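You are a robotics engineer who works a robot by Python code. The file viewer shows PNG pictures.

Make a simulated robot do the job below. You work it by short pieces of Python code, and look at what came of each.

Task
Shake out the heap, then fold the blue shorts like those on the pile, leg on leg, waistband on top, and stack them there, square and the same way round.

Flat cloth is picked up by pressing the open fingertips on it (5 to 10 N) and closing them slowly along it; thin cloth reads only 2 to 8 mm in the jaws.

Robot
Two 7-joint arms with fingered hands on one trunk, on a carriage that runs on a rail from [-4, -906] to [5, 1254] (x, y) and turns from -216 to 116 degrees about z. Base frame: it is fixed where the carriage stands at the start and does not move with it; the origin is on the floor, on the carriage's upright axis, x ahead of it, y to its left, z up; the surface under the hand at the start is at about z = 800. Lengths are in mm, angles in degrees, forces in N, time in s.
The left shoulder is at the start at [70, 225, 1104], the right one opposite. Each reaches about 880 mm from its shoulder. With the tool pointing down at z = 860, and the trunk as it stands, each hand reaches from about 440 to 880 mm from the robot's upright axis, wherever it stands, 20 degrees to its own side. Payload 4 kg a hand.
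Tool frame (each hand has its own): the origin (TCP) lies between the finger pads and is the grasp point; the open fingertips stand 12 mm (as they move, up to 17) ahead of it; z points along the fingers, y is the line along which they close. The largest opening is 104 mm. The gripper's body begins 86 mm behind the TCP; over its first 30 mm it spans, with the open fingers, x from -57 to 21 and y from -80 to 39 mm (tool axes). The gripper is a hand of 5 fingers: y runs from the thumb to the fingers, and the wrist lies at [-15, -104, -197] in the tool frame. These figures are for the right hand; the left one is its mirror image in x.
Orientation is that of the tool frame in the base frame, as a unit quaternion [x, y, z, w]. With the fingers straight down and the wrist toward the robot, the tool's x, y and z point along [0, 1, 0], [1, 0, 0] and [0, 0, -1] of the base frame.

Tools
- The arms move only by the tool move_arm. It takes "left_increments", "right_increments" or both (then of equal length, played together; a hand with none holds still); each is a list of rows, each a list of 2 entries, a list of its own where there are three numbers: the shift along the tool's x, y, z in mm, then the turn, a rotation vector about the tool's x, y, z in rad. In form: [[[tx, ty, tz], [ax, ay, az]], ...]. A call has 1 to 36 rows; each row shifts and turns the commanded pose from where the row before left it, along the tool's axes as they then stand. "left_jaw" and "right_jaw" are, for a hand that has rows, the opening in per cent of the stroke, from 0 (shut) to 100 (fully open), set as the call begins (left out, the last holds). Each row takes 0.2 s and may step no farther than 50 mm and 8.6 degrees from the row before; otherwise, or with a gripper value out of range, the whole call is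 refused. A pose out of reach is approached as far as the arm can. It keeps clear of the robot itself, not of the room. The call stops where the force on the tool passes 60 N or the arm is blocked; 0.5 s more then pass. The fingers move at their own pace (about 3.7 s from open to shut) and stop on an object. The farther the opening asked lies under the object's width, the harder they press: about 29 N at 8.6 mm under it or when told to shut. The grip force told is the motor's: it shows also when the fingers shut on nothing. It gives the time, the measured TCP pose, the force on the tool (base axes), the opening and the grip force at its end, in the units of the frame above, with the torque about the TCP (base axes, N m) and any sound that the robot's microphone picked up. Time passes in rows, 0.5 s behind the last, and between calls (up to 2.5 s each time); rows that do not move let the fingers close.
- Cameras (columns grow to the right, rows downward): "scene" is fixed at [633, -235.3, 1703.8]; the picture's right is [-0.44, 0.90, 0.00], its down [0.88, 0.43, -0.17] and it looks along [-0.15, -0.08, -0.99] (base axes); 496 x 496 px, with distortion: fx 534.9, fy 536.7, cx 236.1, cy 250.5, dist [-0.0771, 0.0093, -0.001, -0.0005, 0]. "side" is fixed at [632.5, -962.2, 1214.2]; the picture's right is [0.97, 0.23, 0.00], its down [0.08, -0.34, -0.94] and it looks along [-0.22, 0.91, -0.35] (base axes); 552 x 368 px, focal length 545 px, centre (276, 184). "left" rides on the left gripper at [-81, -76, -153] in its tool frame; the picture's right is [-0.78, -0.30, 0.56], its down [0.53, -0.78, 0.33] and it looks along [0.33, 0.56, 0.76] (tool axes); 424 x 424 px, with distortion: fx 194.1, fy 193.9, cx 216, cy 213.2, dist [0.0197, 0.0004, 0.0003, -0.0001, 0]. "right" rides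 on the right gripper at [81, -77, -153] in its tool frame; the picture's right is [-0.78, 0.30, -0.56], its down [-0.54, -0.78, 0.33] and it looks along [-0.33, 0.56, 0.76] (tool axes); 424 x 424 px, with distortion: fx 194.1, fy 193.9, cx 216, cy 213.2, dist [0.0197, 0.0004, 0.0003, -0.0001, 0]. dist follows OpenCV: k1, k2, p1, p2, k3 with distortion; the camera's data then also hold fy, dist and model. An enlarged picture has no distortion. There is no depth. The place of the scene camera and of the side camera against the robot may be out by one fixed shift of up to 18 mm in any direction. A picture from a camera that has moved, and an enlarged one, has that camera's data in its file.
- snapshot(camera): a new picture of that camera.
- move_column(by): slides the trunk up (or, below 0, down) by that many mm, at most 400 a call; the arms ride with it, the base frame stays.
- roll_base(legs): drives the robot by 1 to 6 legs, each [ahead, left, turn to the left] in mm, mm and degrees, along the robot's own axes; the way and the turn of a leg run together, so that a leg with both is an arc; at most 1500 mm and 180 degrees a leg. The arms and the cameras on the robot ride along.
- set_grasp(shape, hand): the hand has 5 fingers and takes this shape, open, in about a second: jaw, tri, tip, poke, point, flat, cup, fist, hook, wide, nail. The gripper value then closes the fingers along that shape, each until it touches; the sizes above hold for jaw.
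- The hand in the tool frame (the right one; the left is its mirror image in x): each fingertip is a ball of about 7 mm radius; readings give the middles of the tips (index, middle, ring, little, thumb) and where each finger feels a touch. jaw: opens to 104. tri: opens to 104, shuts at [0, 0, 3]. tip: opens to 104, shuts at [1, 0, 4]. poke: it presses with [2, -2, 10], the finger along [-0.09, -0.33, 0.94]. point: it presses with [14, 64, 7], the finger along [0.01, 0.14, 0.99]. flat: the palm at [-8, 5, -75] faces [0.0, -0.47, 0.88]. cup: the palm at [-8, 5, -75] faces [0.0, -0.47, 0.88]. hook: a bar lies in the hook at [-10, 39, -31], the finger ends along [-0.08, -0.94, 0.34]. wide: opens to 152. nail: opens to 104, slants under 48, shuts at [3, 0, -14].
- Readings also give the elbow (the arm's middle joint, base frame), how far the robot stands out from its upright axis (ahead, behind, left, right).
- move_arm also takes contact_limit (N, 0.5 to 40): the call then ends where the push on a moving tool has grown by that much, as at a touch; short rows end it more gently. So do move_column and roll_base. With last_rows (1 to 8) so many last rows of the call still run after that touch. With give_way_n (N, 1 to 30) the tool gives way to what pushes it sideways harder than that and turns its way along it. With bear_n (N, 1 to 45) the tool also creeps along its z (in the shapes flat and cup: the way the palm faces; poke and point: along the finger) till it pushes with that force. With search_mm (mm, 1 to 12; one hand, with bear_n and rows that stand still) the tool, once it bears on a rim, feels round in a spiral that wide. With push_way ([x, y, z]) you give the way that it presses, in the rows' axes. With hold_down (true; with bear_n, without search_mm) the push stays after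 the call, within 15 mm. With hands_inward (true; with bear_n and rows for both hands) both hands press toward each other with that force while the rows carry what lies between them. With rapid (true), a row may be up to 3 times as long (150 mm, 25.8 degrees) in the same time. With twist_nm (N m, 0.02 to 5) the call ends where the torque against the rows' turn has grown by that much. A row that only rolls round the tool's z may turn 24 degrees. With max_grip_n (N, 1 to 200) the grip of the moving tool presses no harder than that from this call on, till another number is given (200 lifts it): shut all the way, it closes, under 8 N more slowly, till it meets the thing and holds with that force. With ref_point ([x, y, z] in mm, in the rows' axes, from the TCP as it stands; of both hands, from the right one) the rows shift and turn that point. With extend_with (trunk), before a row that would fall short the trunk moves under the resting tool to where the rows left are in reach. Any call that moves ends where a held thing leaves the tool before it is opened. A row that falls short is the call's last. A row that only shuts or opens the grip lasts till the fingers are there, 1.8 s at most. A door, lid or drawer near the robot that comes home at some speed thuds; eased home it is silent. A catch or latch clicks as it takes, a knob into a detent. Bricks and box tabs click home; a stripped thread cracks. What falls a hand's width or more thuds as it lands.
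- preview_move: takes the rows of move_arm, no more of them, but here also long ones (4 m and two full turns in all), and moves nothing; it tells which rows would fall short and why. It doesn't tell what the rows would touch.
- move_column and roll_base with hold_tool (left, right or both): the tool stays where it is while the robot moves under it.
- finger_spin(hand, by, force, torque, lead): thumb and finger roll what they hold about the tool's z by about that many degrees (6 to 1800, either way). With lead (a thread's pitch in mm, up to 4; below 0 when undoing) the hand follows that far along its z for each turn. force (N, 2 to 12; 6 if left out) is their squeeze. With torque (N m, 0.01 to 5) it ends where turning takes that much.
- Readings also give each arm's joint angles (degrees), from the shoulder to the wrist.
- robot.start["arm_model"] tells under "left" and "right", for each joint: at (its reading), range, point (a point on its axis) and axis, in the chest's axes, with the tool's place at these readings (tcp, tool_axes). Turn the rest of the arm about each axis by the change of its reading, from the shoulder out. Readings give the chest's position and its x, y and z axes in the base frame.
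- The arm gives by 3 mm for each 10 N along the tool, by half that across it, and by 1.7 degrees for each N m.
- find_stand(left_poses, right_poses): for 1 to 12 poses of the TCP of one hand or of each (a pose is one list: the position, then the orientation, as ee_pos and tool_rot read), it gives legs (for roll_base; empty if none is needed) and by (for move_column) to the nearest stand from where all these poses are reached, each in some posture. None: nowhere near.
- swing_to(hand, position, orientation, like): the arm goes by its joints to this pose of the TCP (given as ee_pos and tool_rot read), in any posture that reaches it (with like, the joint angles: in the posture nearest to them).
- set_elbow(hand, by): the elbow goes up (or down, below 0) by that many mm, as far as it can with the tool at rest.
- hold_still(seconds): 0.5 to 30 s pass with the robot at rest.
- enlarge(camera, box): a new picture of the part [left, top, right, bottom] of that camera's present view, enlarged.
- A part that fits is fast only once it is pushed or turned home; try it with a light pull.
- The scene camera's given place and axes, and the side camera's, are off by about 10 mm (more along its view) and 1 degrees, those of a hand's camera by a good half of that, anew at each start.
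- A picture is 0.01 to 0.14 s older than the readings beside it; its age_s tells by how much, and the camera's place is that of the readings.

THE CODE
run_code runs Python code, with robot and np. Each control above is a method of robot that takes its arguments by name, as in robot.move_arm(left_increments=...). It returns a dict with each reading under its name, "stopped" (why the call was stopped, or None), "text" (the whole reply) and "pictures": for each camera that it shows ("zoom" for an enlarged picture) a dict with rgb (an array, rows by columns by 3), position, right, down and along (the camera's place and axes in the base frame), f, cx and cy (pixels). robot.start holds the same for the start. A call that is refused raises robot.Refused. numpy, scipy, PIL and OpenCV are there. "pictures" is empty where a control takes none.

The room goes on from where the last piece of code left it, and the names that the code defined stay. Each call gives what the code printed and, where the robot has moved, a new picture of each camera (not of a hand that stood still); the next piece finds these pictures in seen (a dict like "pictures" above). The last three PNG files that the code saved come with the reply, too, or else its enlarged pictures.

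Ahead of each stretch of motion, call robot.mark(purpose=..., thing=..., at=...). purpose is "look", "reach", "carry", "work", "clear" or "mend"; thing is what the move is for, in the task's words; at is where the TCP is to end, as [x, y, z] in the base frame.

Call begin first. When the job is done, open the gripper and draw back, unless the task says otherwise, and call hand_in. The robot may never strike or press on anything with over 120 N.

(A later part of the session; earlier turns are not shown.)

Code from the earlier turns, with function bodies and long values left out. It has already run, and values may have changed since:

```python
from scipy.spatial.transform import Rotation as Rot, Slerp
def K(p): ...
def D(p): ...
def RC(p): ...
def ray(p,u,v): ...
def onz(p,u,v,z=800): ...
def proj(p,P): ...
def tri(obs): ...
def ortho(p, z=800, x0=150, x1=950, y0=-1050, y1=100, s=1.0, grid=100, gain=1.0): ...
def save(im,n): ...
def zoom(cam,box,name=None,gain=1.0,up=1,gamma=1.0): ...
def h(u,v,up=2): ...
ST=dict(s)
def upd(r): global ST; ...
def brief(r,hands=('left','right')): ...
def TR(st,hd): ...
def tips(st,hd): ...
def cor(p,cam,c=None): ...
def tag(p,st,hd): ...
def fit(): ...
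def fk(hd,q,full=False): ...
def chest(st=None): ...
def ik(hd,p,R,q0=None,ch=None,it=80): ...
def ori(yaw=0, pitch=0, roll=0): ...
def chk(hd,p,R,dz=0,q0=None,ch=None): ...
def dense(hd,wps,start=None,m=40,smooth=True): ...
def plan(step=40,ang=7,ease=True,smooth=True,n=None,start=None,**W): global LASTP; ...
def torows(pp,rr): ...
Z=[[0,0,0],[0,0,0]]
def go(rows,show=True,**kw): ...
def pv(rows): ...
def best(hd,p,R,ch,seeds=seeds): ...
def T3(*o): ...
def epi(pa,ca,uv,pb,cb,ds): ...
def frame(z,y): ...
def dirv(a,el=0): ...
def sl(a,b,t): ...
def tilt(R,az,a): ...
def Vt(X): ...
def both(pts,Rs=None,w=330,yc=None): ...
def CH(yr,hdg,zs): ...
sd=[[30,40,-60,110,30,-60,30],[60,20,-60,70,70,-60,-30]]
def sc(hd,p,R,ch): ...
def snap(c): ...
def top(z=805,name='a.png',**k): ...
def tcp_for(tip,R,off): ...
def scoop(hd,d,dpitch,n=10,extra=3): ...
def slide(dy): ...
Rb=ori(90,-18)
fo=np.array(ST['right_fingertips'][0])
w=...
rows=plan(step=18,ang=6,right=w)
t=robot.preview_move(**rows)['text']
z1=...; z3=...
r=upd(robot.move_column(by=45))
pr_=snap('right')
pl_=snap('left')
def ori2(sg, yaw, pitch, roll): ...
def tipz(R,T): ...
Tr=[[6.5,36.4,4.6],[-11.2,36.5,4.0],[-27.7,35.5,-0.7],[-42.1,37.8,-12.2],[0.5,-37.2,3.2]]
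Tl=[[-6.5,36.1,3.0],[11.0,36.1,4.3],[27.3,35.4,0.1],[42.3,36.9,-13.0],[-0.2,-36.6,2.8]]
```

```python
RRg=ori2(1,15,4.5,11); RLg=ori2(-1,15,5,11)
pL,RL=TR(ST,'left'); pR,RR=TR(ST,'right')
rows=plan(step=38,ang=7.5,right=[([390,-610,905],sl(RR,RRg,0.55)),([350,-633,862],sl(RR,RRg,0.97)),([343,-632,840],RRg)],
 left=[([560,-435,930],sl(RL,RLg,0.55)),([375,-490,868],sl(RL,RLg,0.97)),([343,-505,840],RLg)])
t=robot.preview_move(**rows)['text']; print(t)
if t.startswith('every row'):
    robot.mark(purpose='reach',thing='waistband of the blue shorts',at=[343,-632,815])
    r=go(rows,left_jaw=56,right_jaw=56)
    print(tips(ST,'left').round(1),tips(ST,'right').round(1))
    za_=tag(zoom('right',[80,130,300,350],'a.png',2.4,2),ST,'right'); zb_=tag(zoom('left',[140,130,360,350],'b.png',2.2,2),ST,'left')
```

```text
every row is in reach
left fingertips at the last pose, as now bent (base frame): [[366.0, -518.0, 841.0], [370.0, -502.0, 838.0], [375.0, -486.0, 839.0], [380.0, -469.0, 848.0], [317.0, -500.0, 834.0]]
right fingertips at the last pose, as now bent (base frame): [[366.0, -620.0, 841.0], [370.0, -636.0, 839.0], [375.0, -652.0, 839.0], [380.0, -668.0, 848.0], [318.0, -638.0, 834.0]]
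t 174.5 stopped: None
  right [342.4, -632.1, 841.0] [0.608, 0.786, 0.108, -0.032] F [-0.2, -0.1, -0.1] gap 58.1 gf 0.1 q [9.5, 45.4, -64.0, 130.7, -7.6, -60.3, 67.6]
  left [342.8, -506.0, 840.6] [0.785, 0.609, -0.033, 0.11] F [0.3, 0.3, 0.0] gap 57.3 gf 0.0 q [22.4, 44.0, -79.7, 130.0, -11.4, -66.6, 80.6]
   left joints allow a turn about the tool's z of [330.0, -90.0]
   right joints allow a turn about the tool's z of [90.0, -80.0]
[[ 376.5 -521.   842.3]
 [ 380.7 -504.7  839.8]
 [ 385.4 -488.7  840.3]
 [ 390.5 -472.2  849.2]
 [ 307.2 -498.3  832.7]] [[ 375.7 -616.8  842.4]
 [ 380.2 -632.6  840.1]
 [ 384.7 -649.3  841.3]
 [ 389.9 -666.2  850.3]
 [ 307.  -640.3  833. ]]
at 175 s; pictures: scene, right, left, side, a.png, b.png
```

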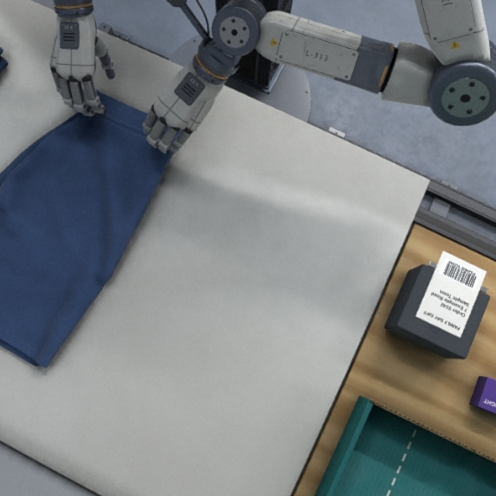

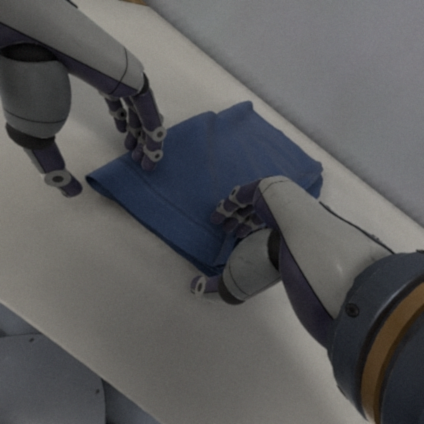

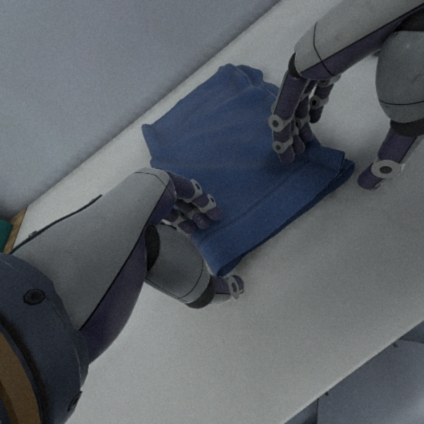

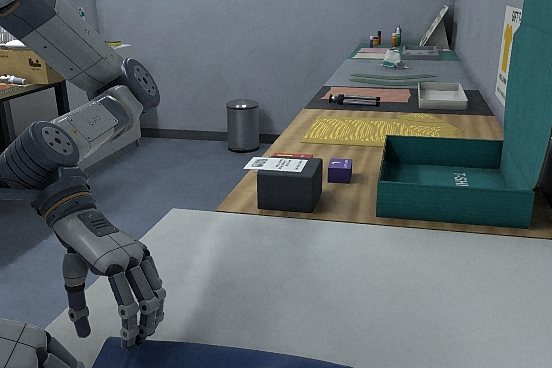

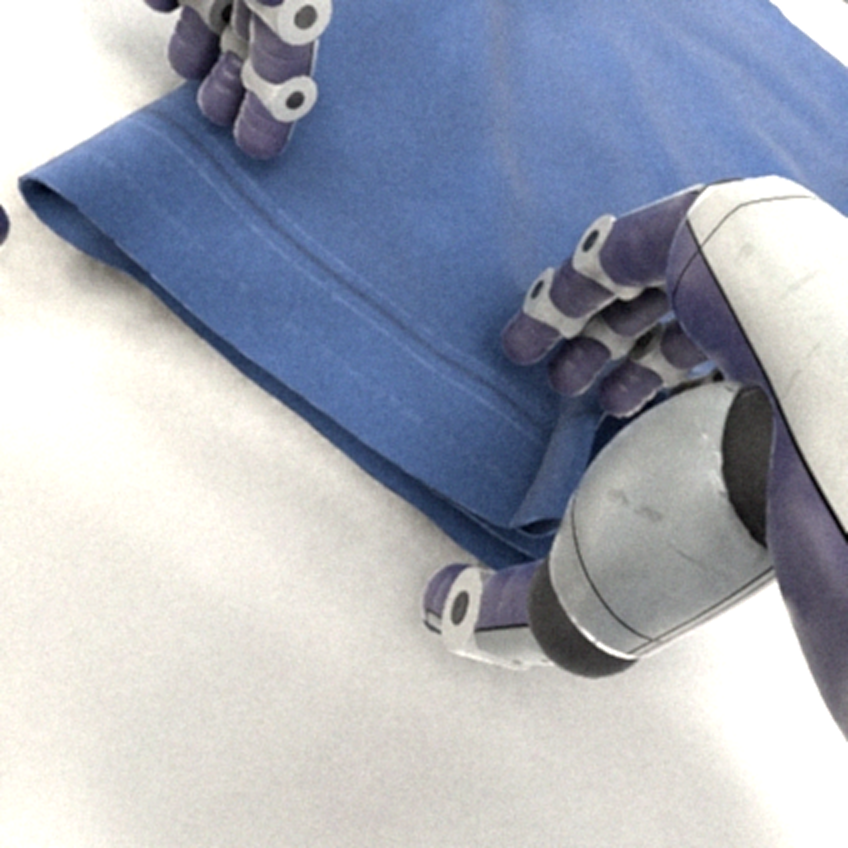

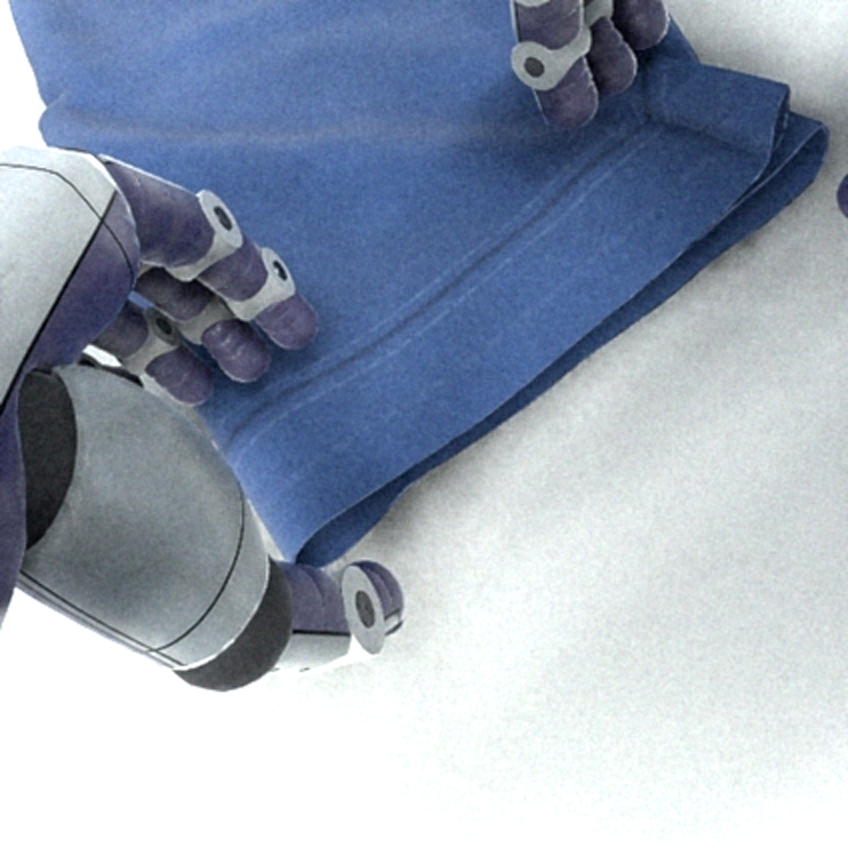

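```python
rows=plan(step=8,ease=False,right=[([344,-632,818],RRg)],left=[([343,-506,818],RLg)])
r=go(rows,show=False)
r=go({'left_increments':[Z]*4,'right_increments':[Z]*4},bear_n=7)
print(tips(ST,'left').round(1),tips(ST,'right').round(1))
rows={'right_increments':scoop('right',[14,3,0],0),'left_increments':scoop('left',[14,-3,0],0)}
r=go(rows,left_jaw=0,right_jaw=0,bear_n=7)
print(tips(ST,'left').round(1),tips(ST,'right').round(1))
za_=tag(zoom('right',[80,130,300,350],'a.png',2.4,2),ST,'right'); zb_=tag(zoom('left',[160,110,380,330],'b.png',2.2,2),ST,'left')
```

```text
t 176.7 stopped: None
  left [343.2, -506.7, 817.0] [0.786, 0.608, -0.034, 0.109] F [-0.2, 2.1, 6.5] gap 58.1 gf 0.1 q [21.0, 43.2, -80.0, 125.9, -13.3, -63.3, 81.6]
  right [344.0, -631.0, 816.5] [0.608, 0.786, 0.104, -0.038] F [0.5, -1.7, 5.5] gap 57.7 gf 0.0 q [9.7, 44.5, -65.4, 126.3, -8.3, -57.0, 68.9]
   left_mean force [0.09, 1.29, 5.11]
   left_touch [None, None, None, None, [7.5, -39.9, 10.9]]
   right_mean force [0.0, -1.16, 5.7]
   right_touch [None, None, None, None, [-6.9, -40.8, 10.9]]
   left joints allow a turn about the tool's z of [330.0, -90.0]
   right joints allow a turn about the tool's z of [100.0, -80.0]
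[[ 376.9 -521.8  818.6]
 [ 381.1 -505.5  816.1]
 [ 385.8 -489.5  816.6]
 [ 391.1 -473.1  825.5]
 [ 307.9 -497.2  809.6]] [[ 377.3 -615.6  817.5]
 [ 381.8 -631.4  815.1]
 [ 386.3 -648.1  816.2]
 [ 391.7 -665.1  825. ]
 [ 308.4 -639.5  808.4]]
t 179.9 stopped: None
  right [359.0, -627.3, 818.4] [0.607, 0.787, 0.109, -0.036] F [0.3, 2.3, 7.8] gap 0.0 gf 29.0 q [11.4, 43.5, -64.9, 124.9, -6.8, -56.5, 67.9]
  left [358.8, -512.3, 817.5] [0.787, 0.605, -0.03, 0.115] F [1.7, -2.5, 6.9] gap 0.0 gf 28.8 q [22.1, 42.0, -79.2, 124.1, -12.3, -62.2, 80.8]
   left_mean force [1.58, -1.85, 7.86]
   right_mean force [1.32, 1.97, 8.64]
   left joints allow a turn about the tool's z of [330.0, -90.0]
   right joints allow a turn about the tool's z of [100.0, -80.0]
[[ 360.5 -520.9  815.5]
 [ 365.  -500.6  813.3]
 [ 365.6 -487.6  813.1]
 [ 369.9 -470.   821.8]
 [ 347.5 -512.   813.5]] [[ 359.2 -620.1  815.5]
 [ 366.7 -638.1  813.6]
 [ 365.7 -653.9  814.3]
 [ 370.  -669.8  822.7]
 [ 347.7 -630.   814.2]]
at 180 s; pictures: scene, right, left, side, a.png, b.png
```

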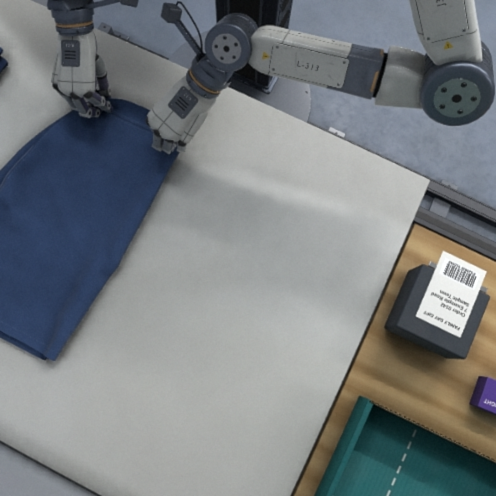

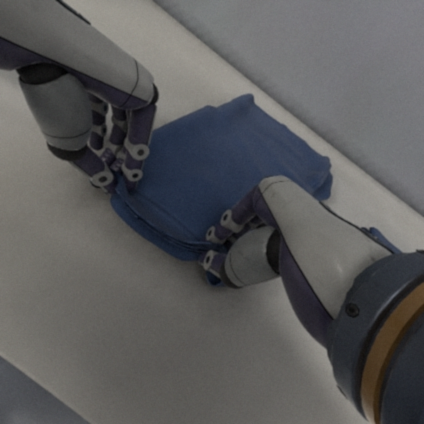

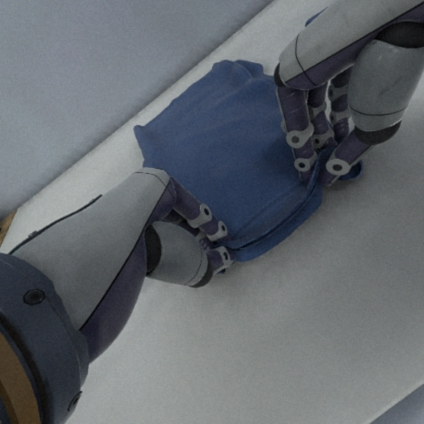

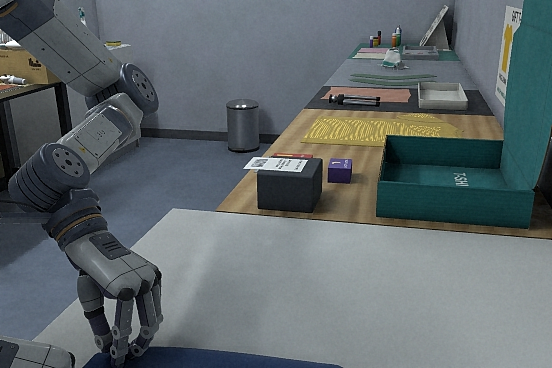

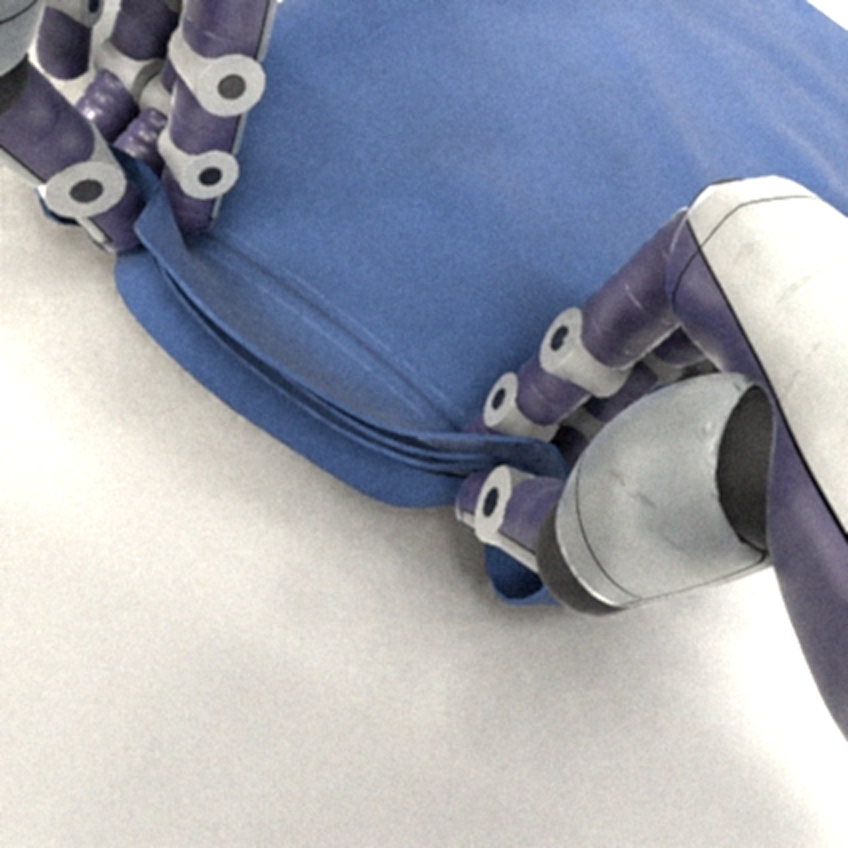

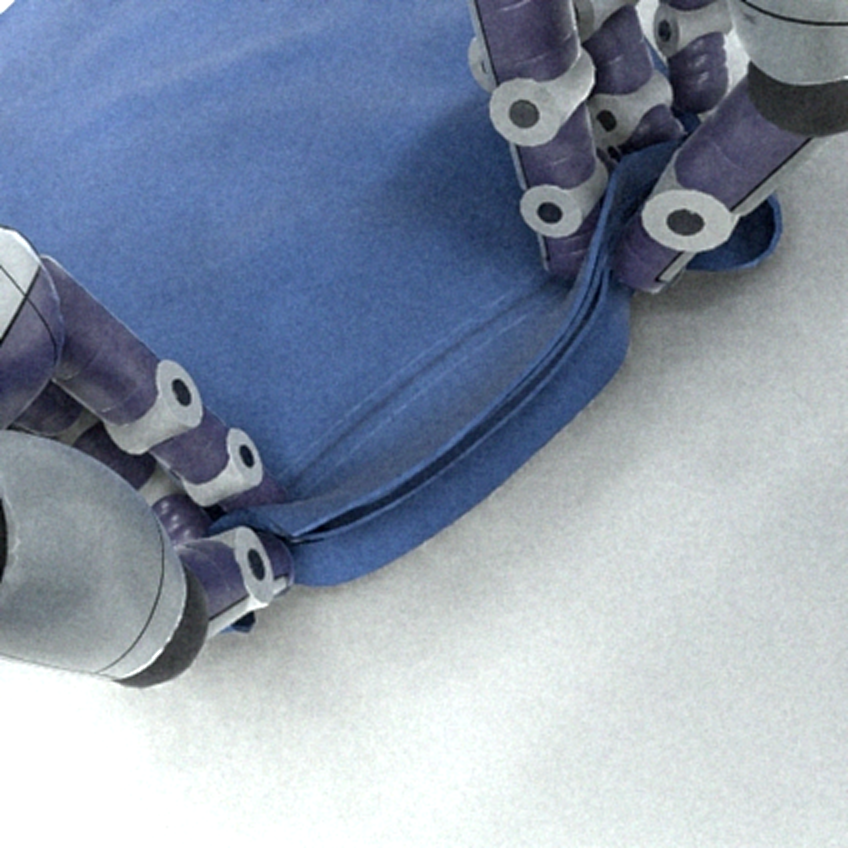

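```python
def two(path,yr_,yl_,yaw=15,roll=11):
    return dict(right=[([x,yr_,z],ori2(1,yaw,p,roll)) for x,z,p in path],left=[([x,yl_,z],ori2(-1,yaw,p,roll)) for x,z,p in path])
rows=plan(step=20,ang=5,**two([(356,850,2),(356,915,-6),(372,990,-15)],-630,-509))
t=robot.preview_move(**rows)['text']; print(t)
if t.startswith('every row'):
    robot.mark(purpose='work',thing='blue shorts (fold the waistband over onto the legs)',at=[745,-630,840])
    r=go(rows)
    ps=top(name='c.png')
    za_=tag(zoom('right',[60,100,320,360],'a.png',2.4,2),ST,'right'); zb_=tag(zoom('left',[130,80,390,340],'b.png',2.2,2),ST,'left')
```

```text
every row is in reach
left fingertips at the last pose, as now bent (base frame): [[372.0, -515.0, 982.0], [377.0, -496.0, 980.0], [379.0, -481.0, 981.0], [387.0, -465.0, 989.0], [360.0, -505.0, 985.0]]
right fingertips at the last pose, as now bent (base frame): [[371.0, -624.0, 982.0], [378.0, -641.0, 979.0], [378.0, -657.0, 982.0], [387.0, -673.0, 989.0], [360.0, -633.0, 985.0]]
t 182.5 stopped: None
  right [371.6, -629.0, 984.9] [0.593, 0.792, -0.027, -0.139] F [0.4, 6.8, -1.1] gap 0.0 gf 28.6 q [38.7, 37.8, -53.1, 135.5, 44.3, -94.2, 59.5]
  left [371.7, -509.3, 986.1] [0.792, 0.594, -0.138, -0.028] F [0.2, -6.4, -1.1] gap 0.0 gf 28.9 q [47.9, 37.7, -63.8, 135.2, 44.6, -91.9, 69.5]
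   left joints allow a turn about the tool's z of [240.0, -90.0]
   right joints allow a turn about the tool's z of [100.0, -240.0]
at 183 s; pictures: scene, right, left, side, c.png, a.png, b.png
```

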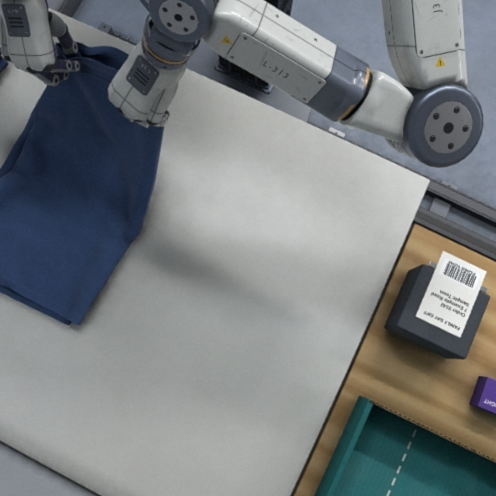

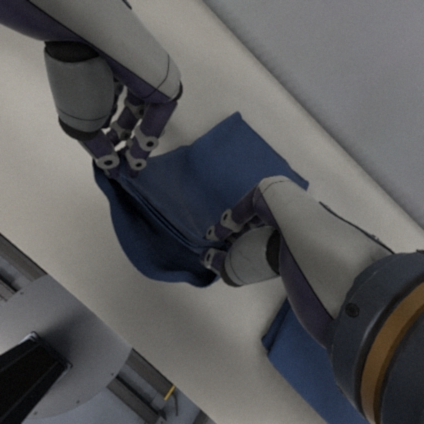

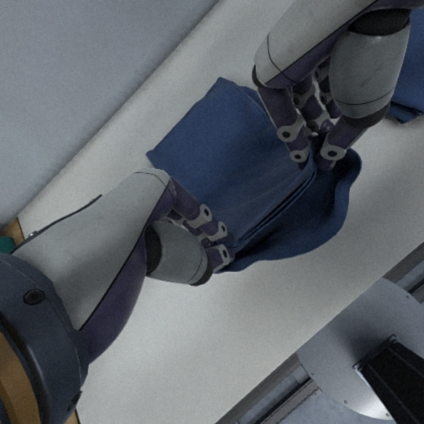

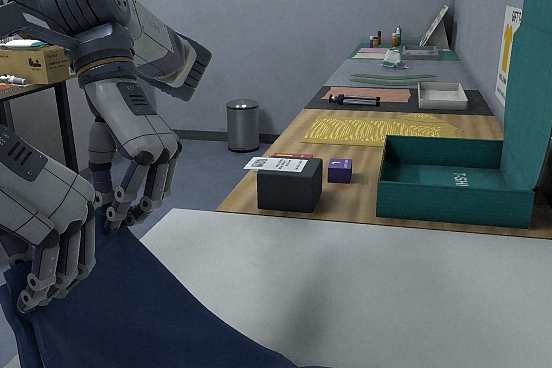

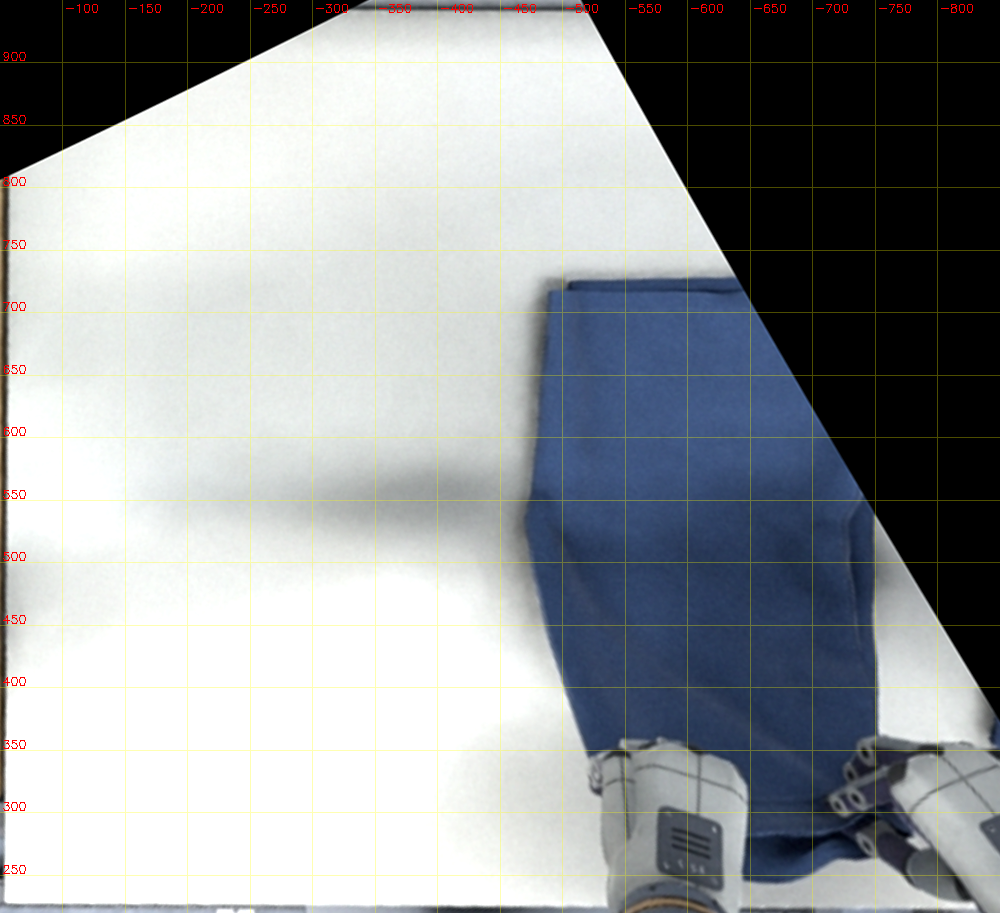

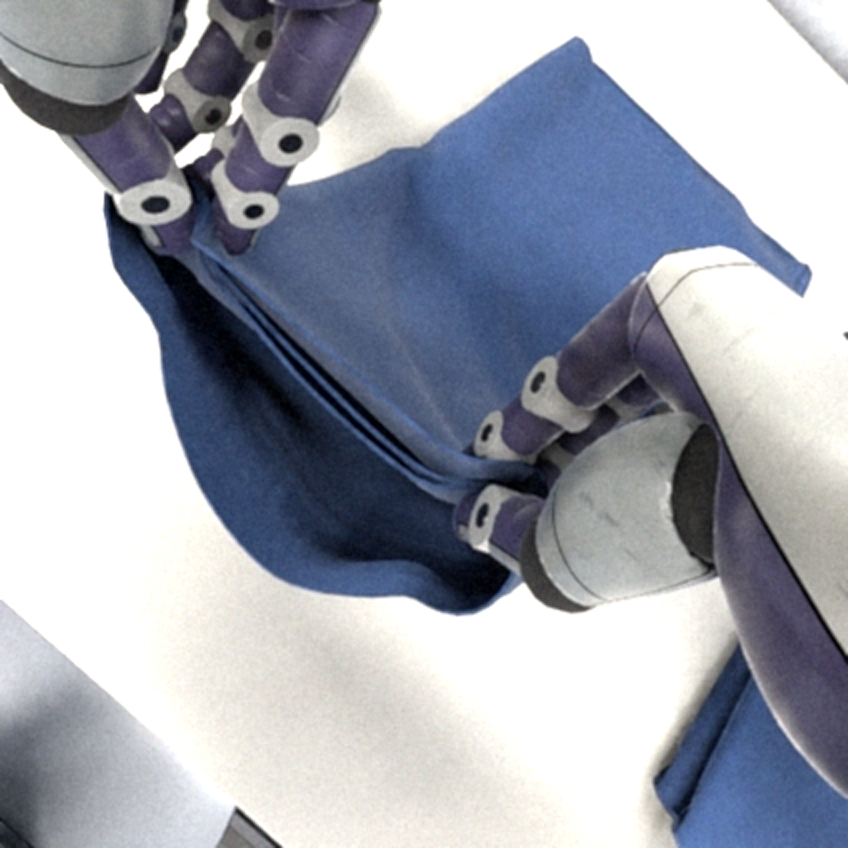

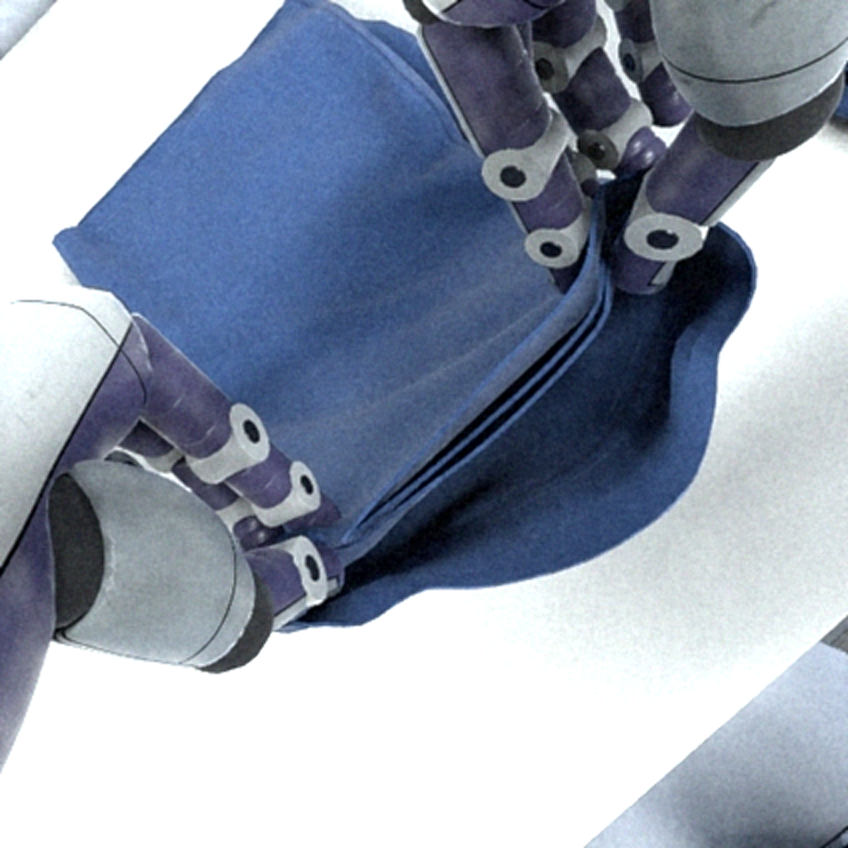

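```python
W=two([(450,1008,-18),(540,1015,-20),(645,985,-15),(725,918,-7),(768,850,2),(773,836,3)],-621,-504)
W['right'][0]=([450,-625,1008],W['right'][0][1]); W['left'][0]=([450,-508,1008],W['left'][0][1])
rows=plan(step=26,ang=5,**W)
t=robot.preview_move(**rows)['text']; print(t)
if t.startswith('every row'):
    r=go(rows)
    ps=top(name='c.png')
    za_=tag(zoom('right',[0,150,274,424],'a.png',2.4,2),ST,'right'); zb_=tag(zoom('left',[150,150,424,424],'b.png',2.2,2),ST,'left')
```

```text
every row is in reach
left fingertips at the last pose, as now bent (base frame): [[775.0, -509.0, 830.0], [777.0, -492.0, 829.0], [777.0, -474.0, 830.0], [784.0, -458.0, 837.0], [763.0, -501.0, 830.0]]
right fingertips at the last pose, as now bent (base frame): [[776.0, -617.0, 833.0], [780.0, -634.0, 831.0], [777.0, -651.0, 832.0], [785.0, -667.0, 840.0], [763.0, -625.0, 832.0]]
t 187.6 stopped: None
  right [772.6, -622.3, 835.6] [0.607, 0.788, 0.094, -0.043] F [-0.4, 2.9, -0.1] gap 0.0 gf 28.7 q [62.0, -3.2, -43.2, 13.6, 57.4, -31.3, -12.1]
  left [772.8, -502.1, 833.9] [0.788, 0.608, -0.042, 0.093] F [-0.3, -2.4, 0.1] gap 0.0 gf 28.8 q [60.0, 1.6, -53.7, 22.7, 57.7, -31.6, 0.3]
   left joints allow a turn about the tool's z of [0.0, 0.0]
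   right joints allow a turn about the tool's z of [0.0, 0.0]
at 188 s; pictures: scene, right, left, side, c.png, a.png, b.png
```

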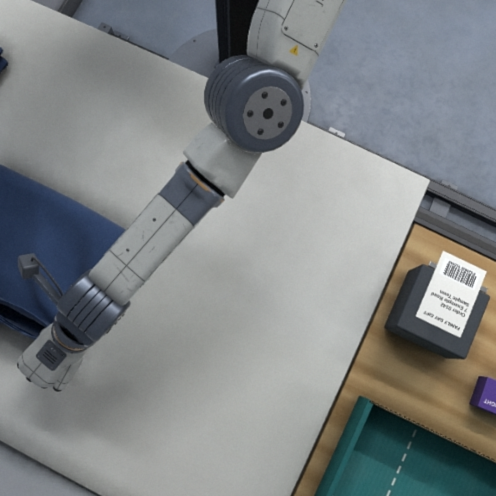

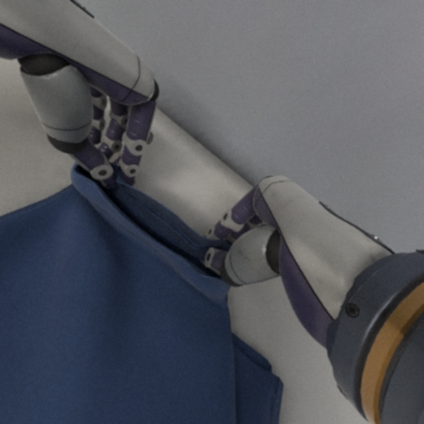

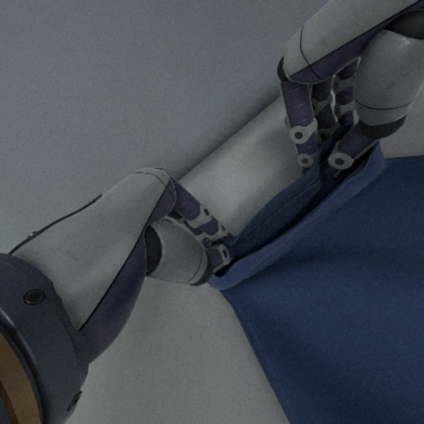

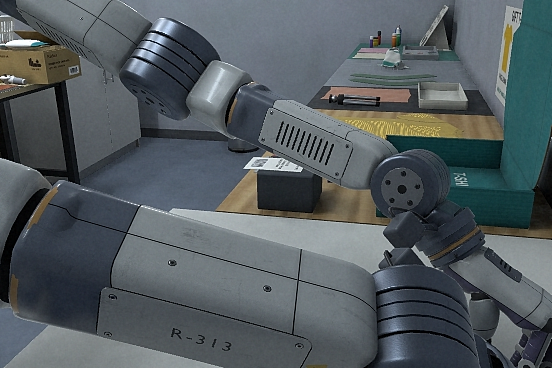

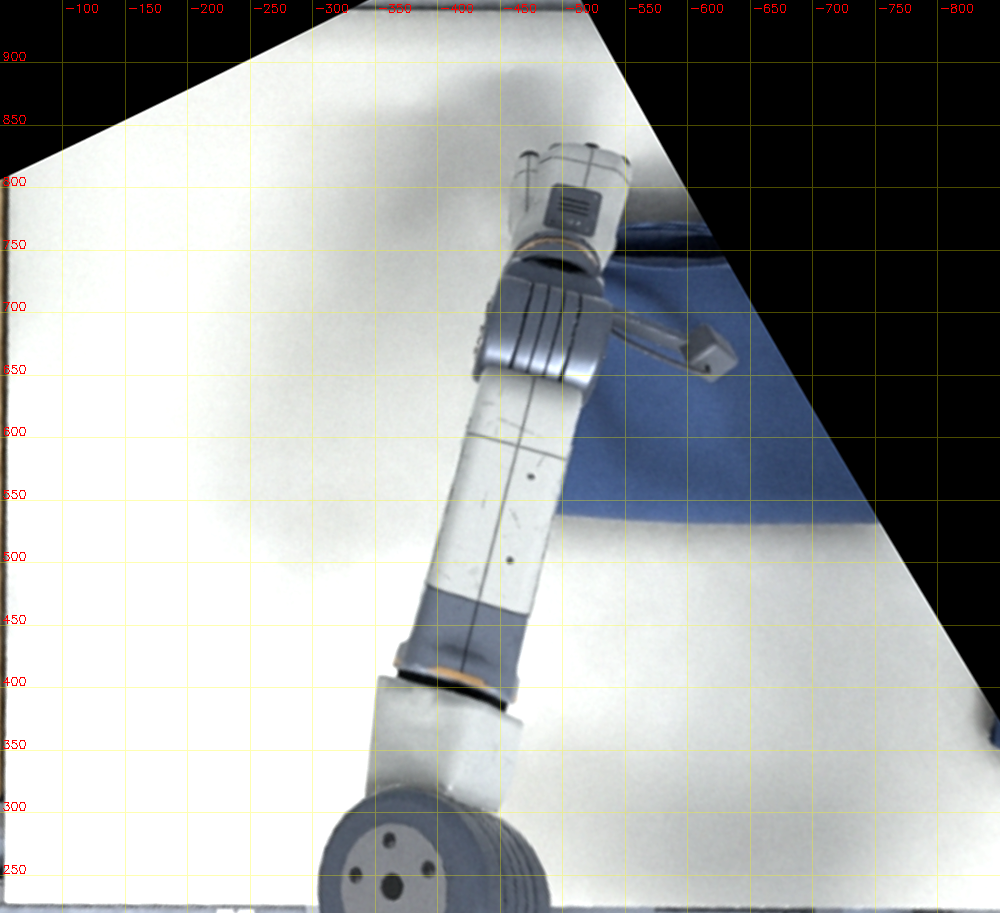

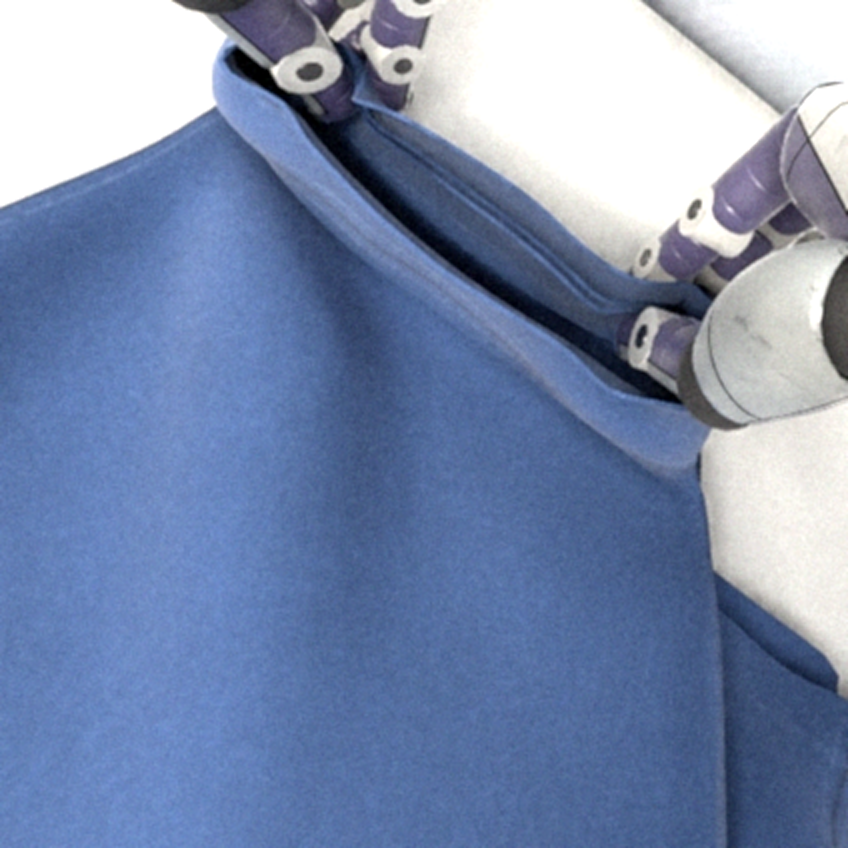

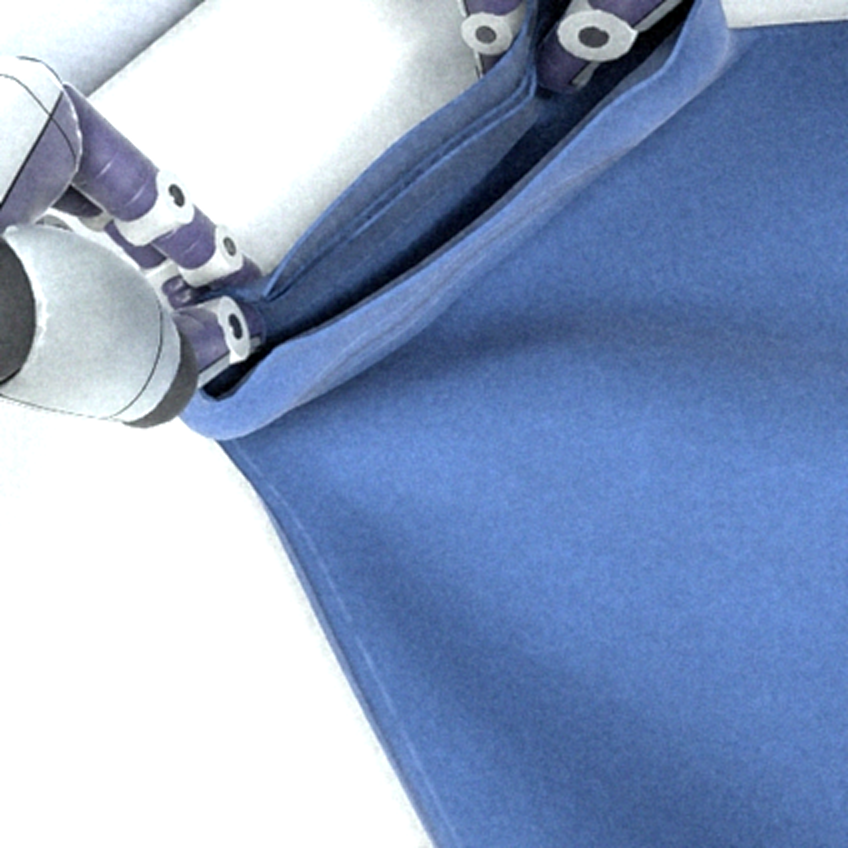

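```python
a=plan(n=4,ease=False,**two([(785,838,12)],-621,-504))
st={k:(v[0][-1],v[1][-1]) for k,v in LASTP.items()}
W=two([(808,850,20),(812,885,20)],-621,-504)
W['right'].append(([740,-680,960],ori2(1,8,10,5))); W['left'].append(([740,-470,960],ori2(-1,8,10,5)))
b=plan(step=20,ang=5,start=st,**W)
rows={k:a[k]+b[k] for k in a}
t=robot.preview_move(**rows)['text']; print(t)
if t.startswith('every row'):
    robot.mark(purpose='clear',thing='blue shorts',at=[740,-680,960])
    r=go(rows,left_jaw=25,right_jaw=25)
    pr_=snap('right'); pl_=snap('left')
    save(ortho(pr_,z=818,x0=480,x1=850,y0=-830,y1=-430,s=2.4,grid=50,gain=2),'a.png')
    save(ortho(pl_,z=818,x0=480,x1=850,y0=-830,y1=-430,s=2.4,grid=50,gain=2),'b.png')
```

```text
every row is in reach
left fingertips at the last pose, as now bent (base frame): [[743.0, -476.0, 956.0], [743.0, -460.0, 956.0], [741.0, -441.0, 959.0], [744.0, -425.0, 968.0], [731.0, -470.0, 955.0]]
right fingertips at the last pose, as now bent (base frame): [[744.0, -675.0, 956.0], [745.0, -693.0, 957.0], [740.0, -709.0, 959.0], [745.0, -726.0, 968.0], [732.0, -682.0, 955.0]]
t 191.4 stopped: None
  right [739.8, -681.7, 959.5] [0.656, 0.748, 0.098, 0.031] F [-0.1, -0.3, 0.0] gap 26.9 gf 0.1 q [54.4, 21.1, -50.6, 70.6, 31.1, -54.5, 32.5]
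  left [739.1, -468.2, 959.9] [0.748, 0.656, 0.028, 0.098] F [0.4, 0.6, -0.1] gap 28.9 gf 0.1 q [53.6, 19.1, -49.9, 71.7, 26.9, -57.1, 36.5]
   left joints allow a turn about the tool's z of [80.0, -90.0]
   right joints allow a turn about the tool's z of [90.0, -70.0]
at 191 s; pictures: scene, right, left, side, a.png, b.png
```

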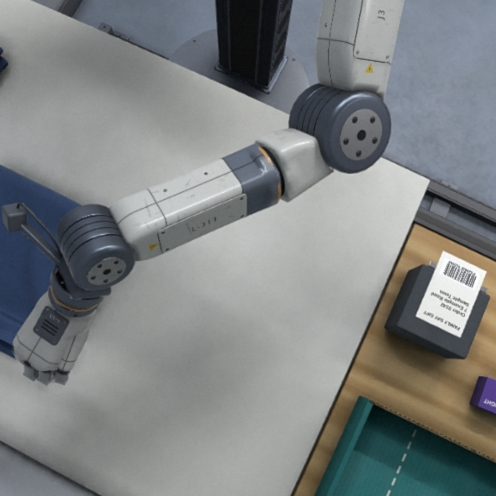

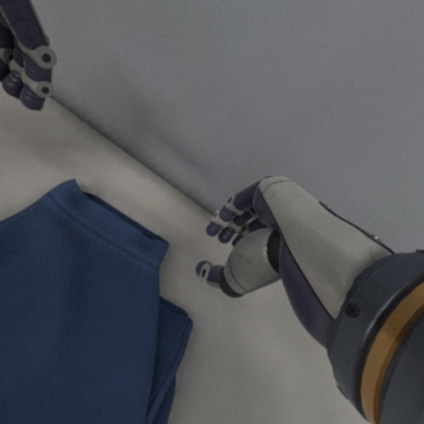

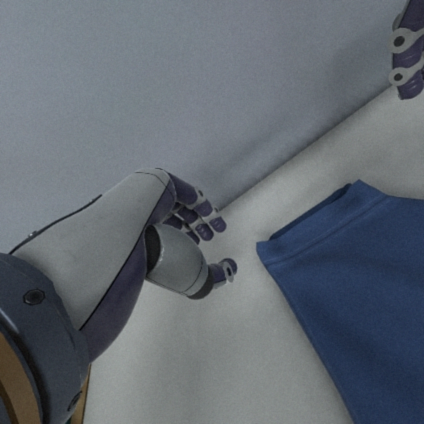

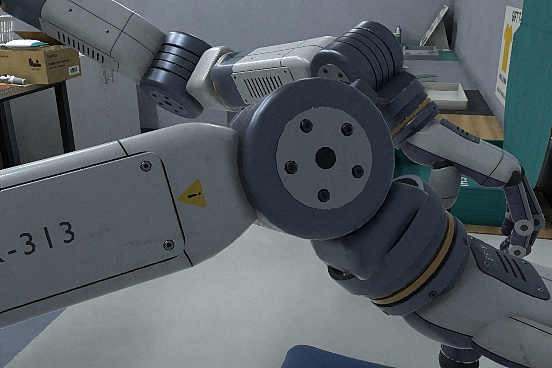

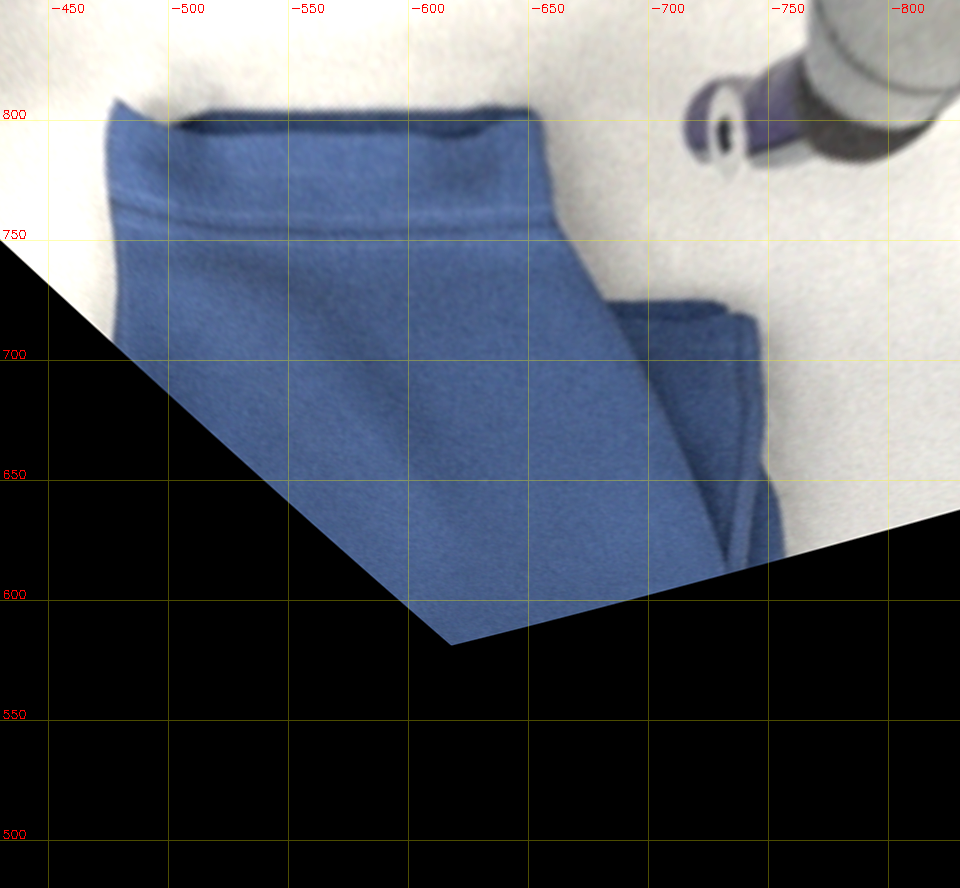

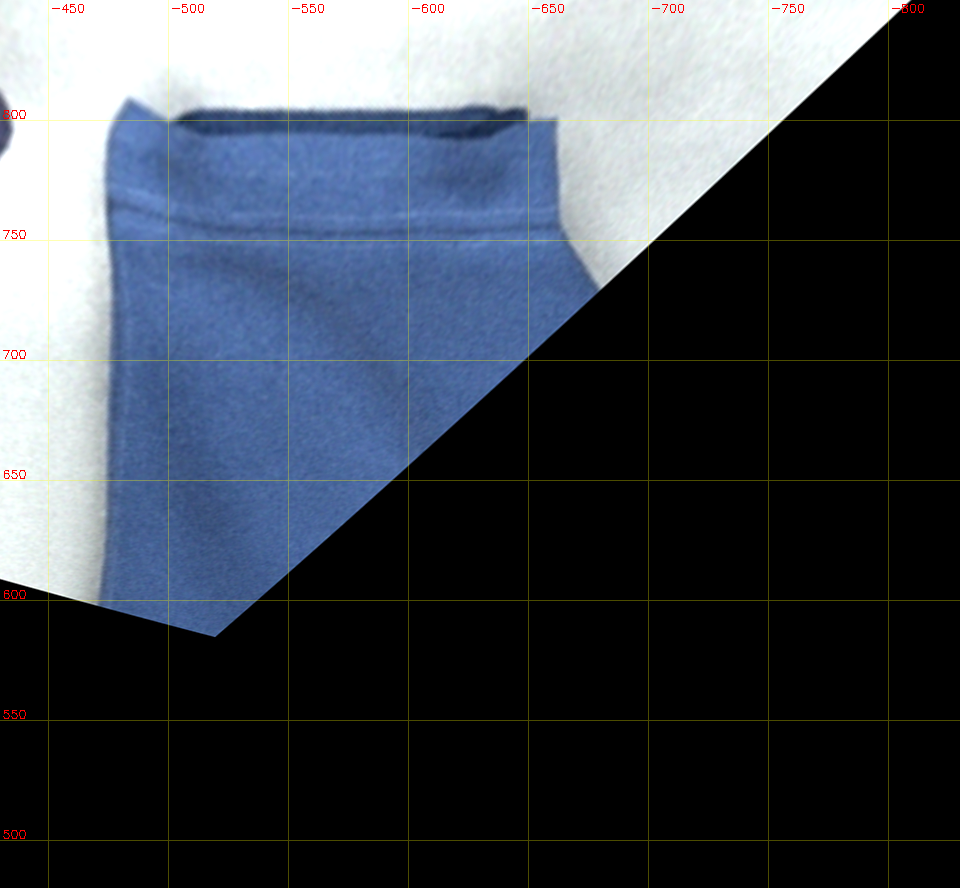

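```python
keys=[((545,-497,818),(540,-722,818),5),((640,-497,990),(635,-722,990),5),((650,-520,1110),(645,-745,1110),10),((610,-871,1110),(602,-1096,1110),15),((480,-871,965),(472,-1096,965),20),((360,-871,855),(352,-1096,855),20)]
for yr,hdg in((-555,-25),(-555,-35),(-620,-25),(-620,-33),(-680,-30)):
  for zs in (1271,):
    ch=CH(yr,hdg,zs); ql=qr=sd[0]; out=[]
    for l,r_,p in keys:
        a=ik('left',l,ori(-6,p),ql,ch); b=ik('right',r_,ori(6,p),qr,ch); ql,qr=a[0],b[0]
        out.append((int(a[3]) if a[1]<3 else -int(a[1]),int(b[3]) if b[1]<3 else -int(b[1]),int(b[4][1])))
    print(yr,hdg,zs,out)
```

```text
-555 -25 1271 [(28, 33, -922), (28, 27, -927), (25, 31, -960), (26, 58, -1072), (14, 56, -1099), (9, 51, -1081)]
-555 -35 1271 [(23, 22, -902), (21, 13, -900), (18, 17, -930), (22, 39, -1032), (13, 62, -1072), (7, 58, -1051)]
-620 -25 1271 [(26, 26, -952), (26, 20, -957), (22, 25, -990), (24, 59, -1142), (13, 46, -1169), (6, 40, -1160)]
-620 -33 1271 [(23, 18, -938), (21, 9, -934), (17, 13, -966), (22, 46, -1116), (12, 53, -1150), (6, 45, -1143)]
-680 -30 1271 [(25, 14, -967), (23, 5, -960), (19, 10, -994), (22, 50, -1185), (10, 42, -1215), (4, 35, -1201)]
at 191 s; pictures: none, as the robot has not moved
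```

```python
robot.mark(purpose='reach',thing='folded blue shorts',at=[548,-706,820])
r=upd(robot.roll_base(legs=[[0,0,-23]])); brief(r); print(r['robot x, y, heading'],r['right_elbow'])
pr2=snap('right'); pl2=snap('left')
save(ortho(pl2,z=822,x0=480,x1=850,y0=-830,y1=-430,s=2.4,grid=50,gain=2),'b.png')
save(ortho(pr2,z=828,x0=280,x1=680,y0=-1200,y1=-780,s=2.2,grid=50,gain=2),'a.png')
```

```text
t 193.2 stopped: None
  left [715.7, -758.3, 959.7] [0.862, 0.497, 0.008, 0.102] F [0.3, 0.1, 0.3] gap 28.9 gf 0.0 q [53.6, 19.1, -49.9, 71.6, 27.0, -57.0, 36.3]
  right [633.9, -955.8, 959.9] [0.789, 0.605, 0.09, 0.05] F [0.1, 0.3, -0.4] gap 26.9 gf 0.0 q [54.5, 21.1, -50.6, 70.5, 31.2, -54.4, 32.4]
[-0.8, -545.9, -23.7] [176.0, -994.0, 1095.0]
at 193 s; pictures: scene, right, left, side, b.png, a.png
```

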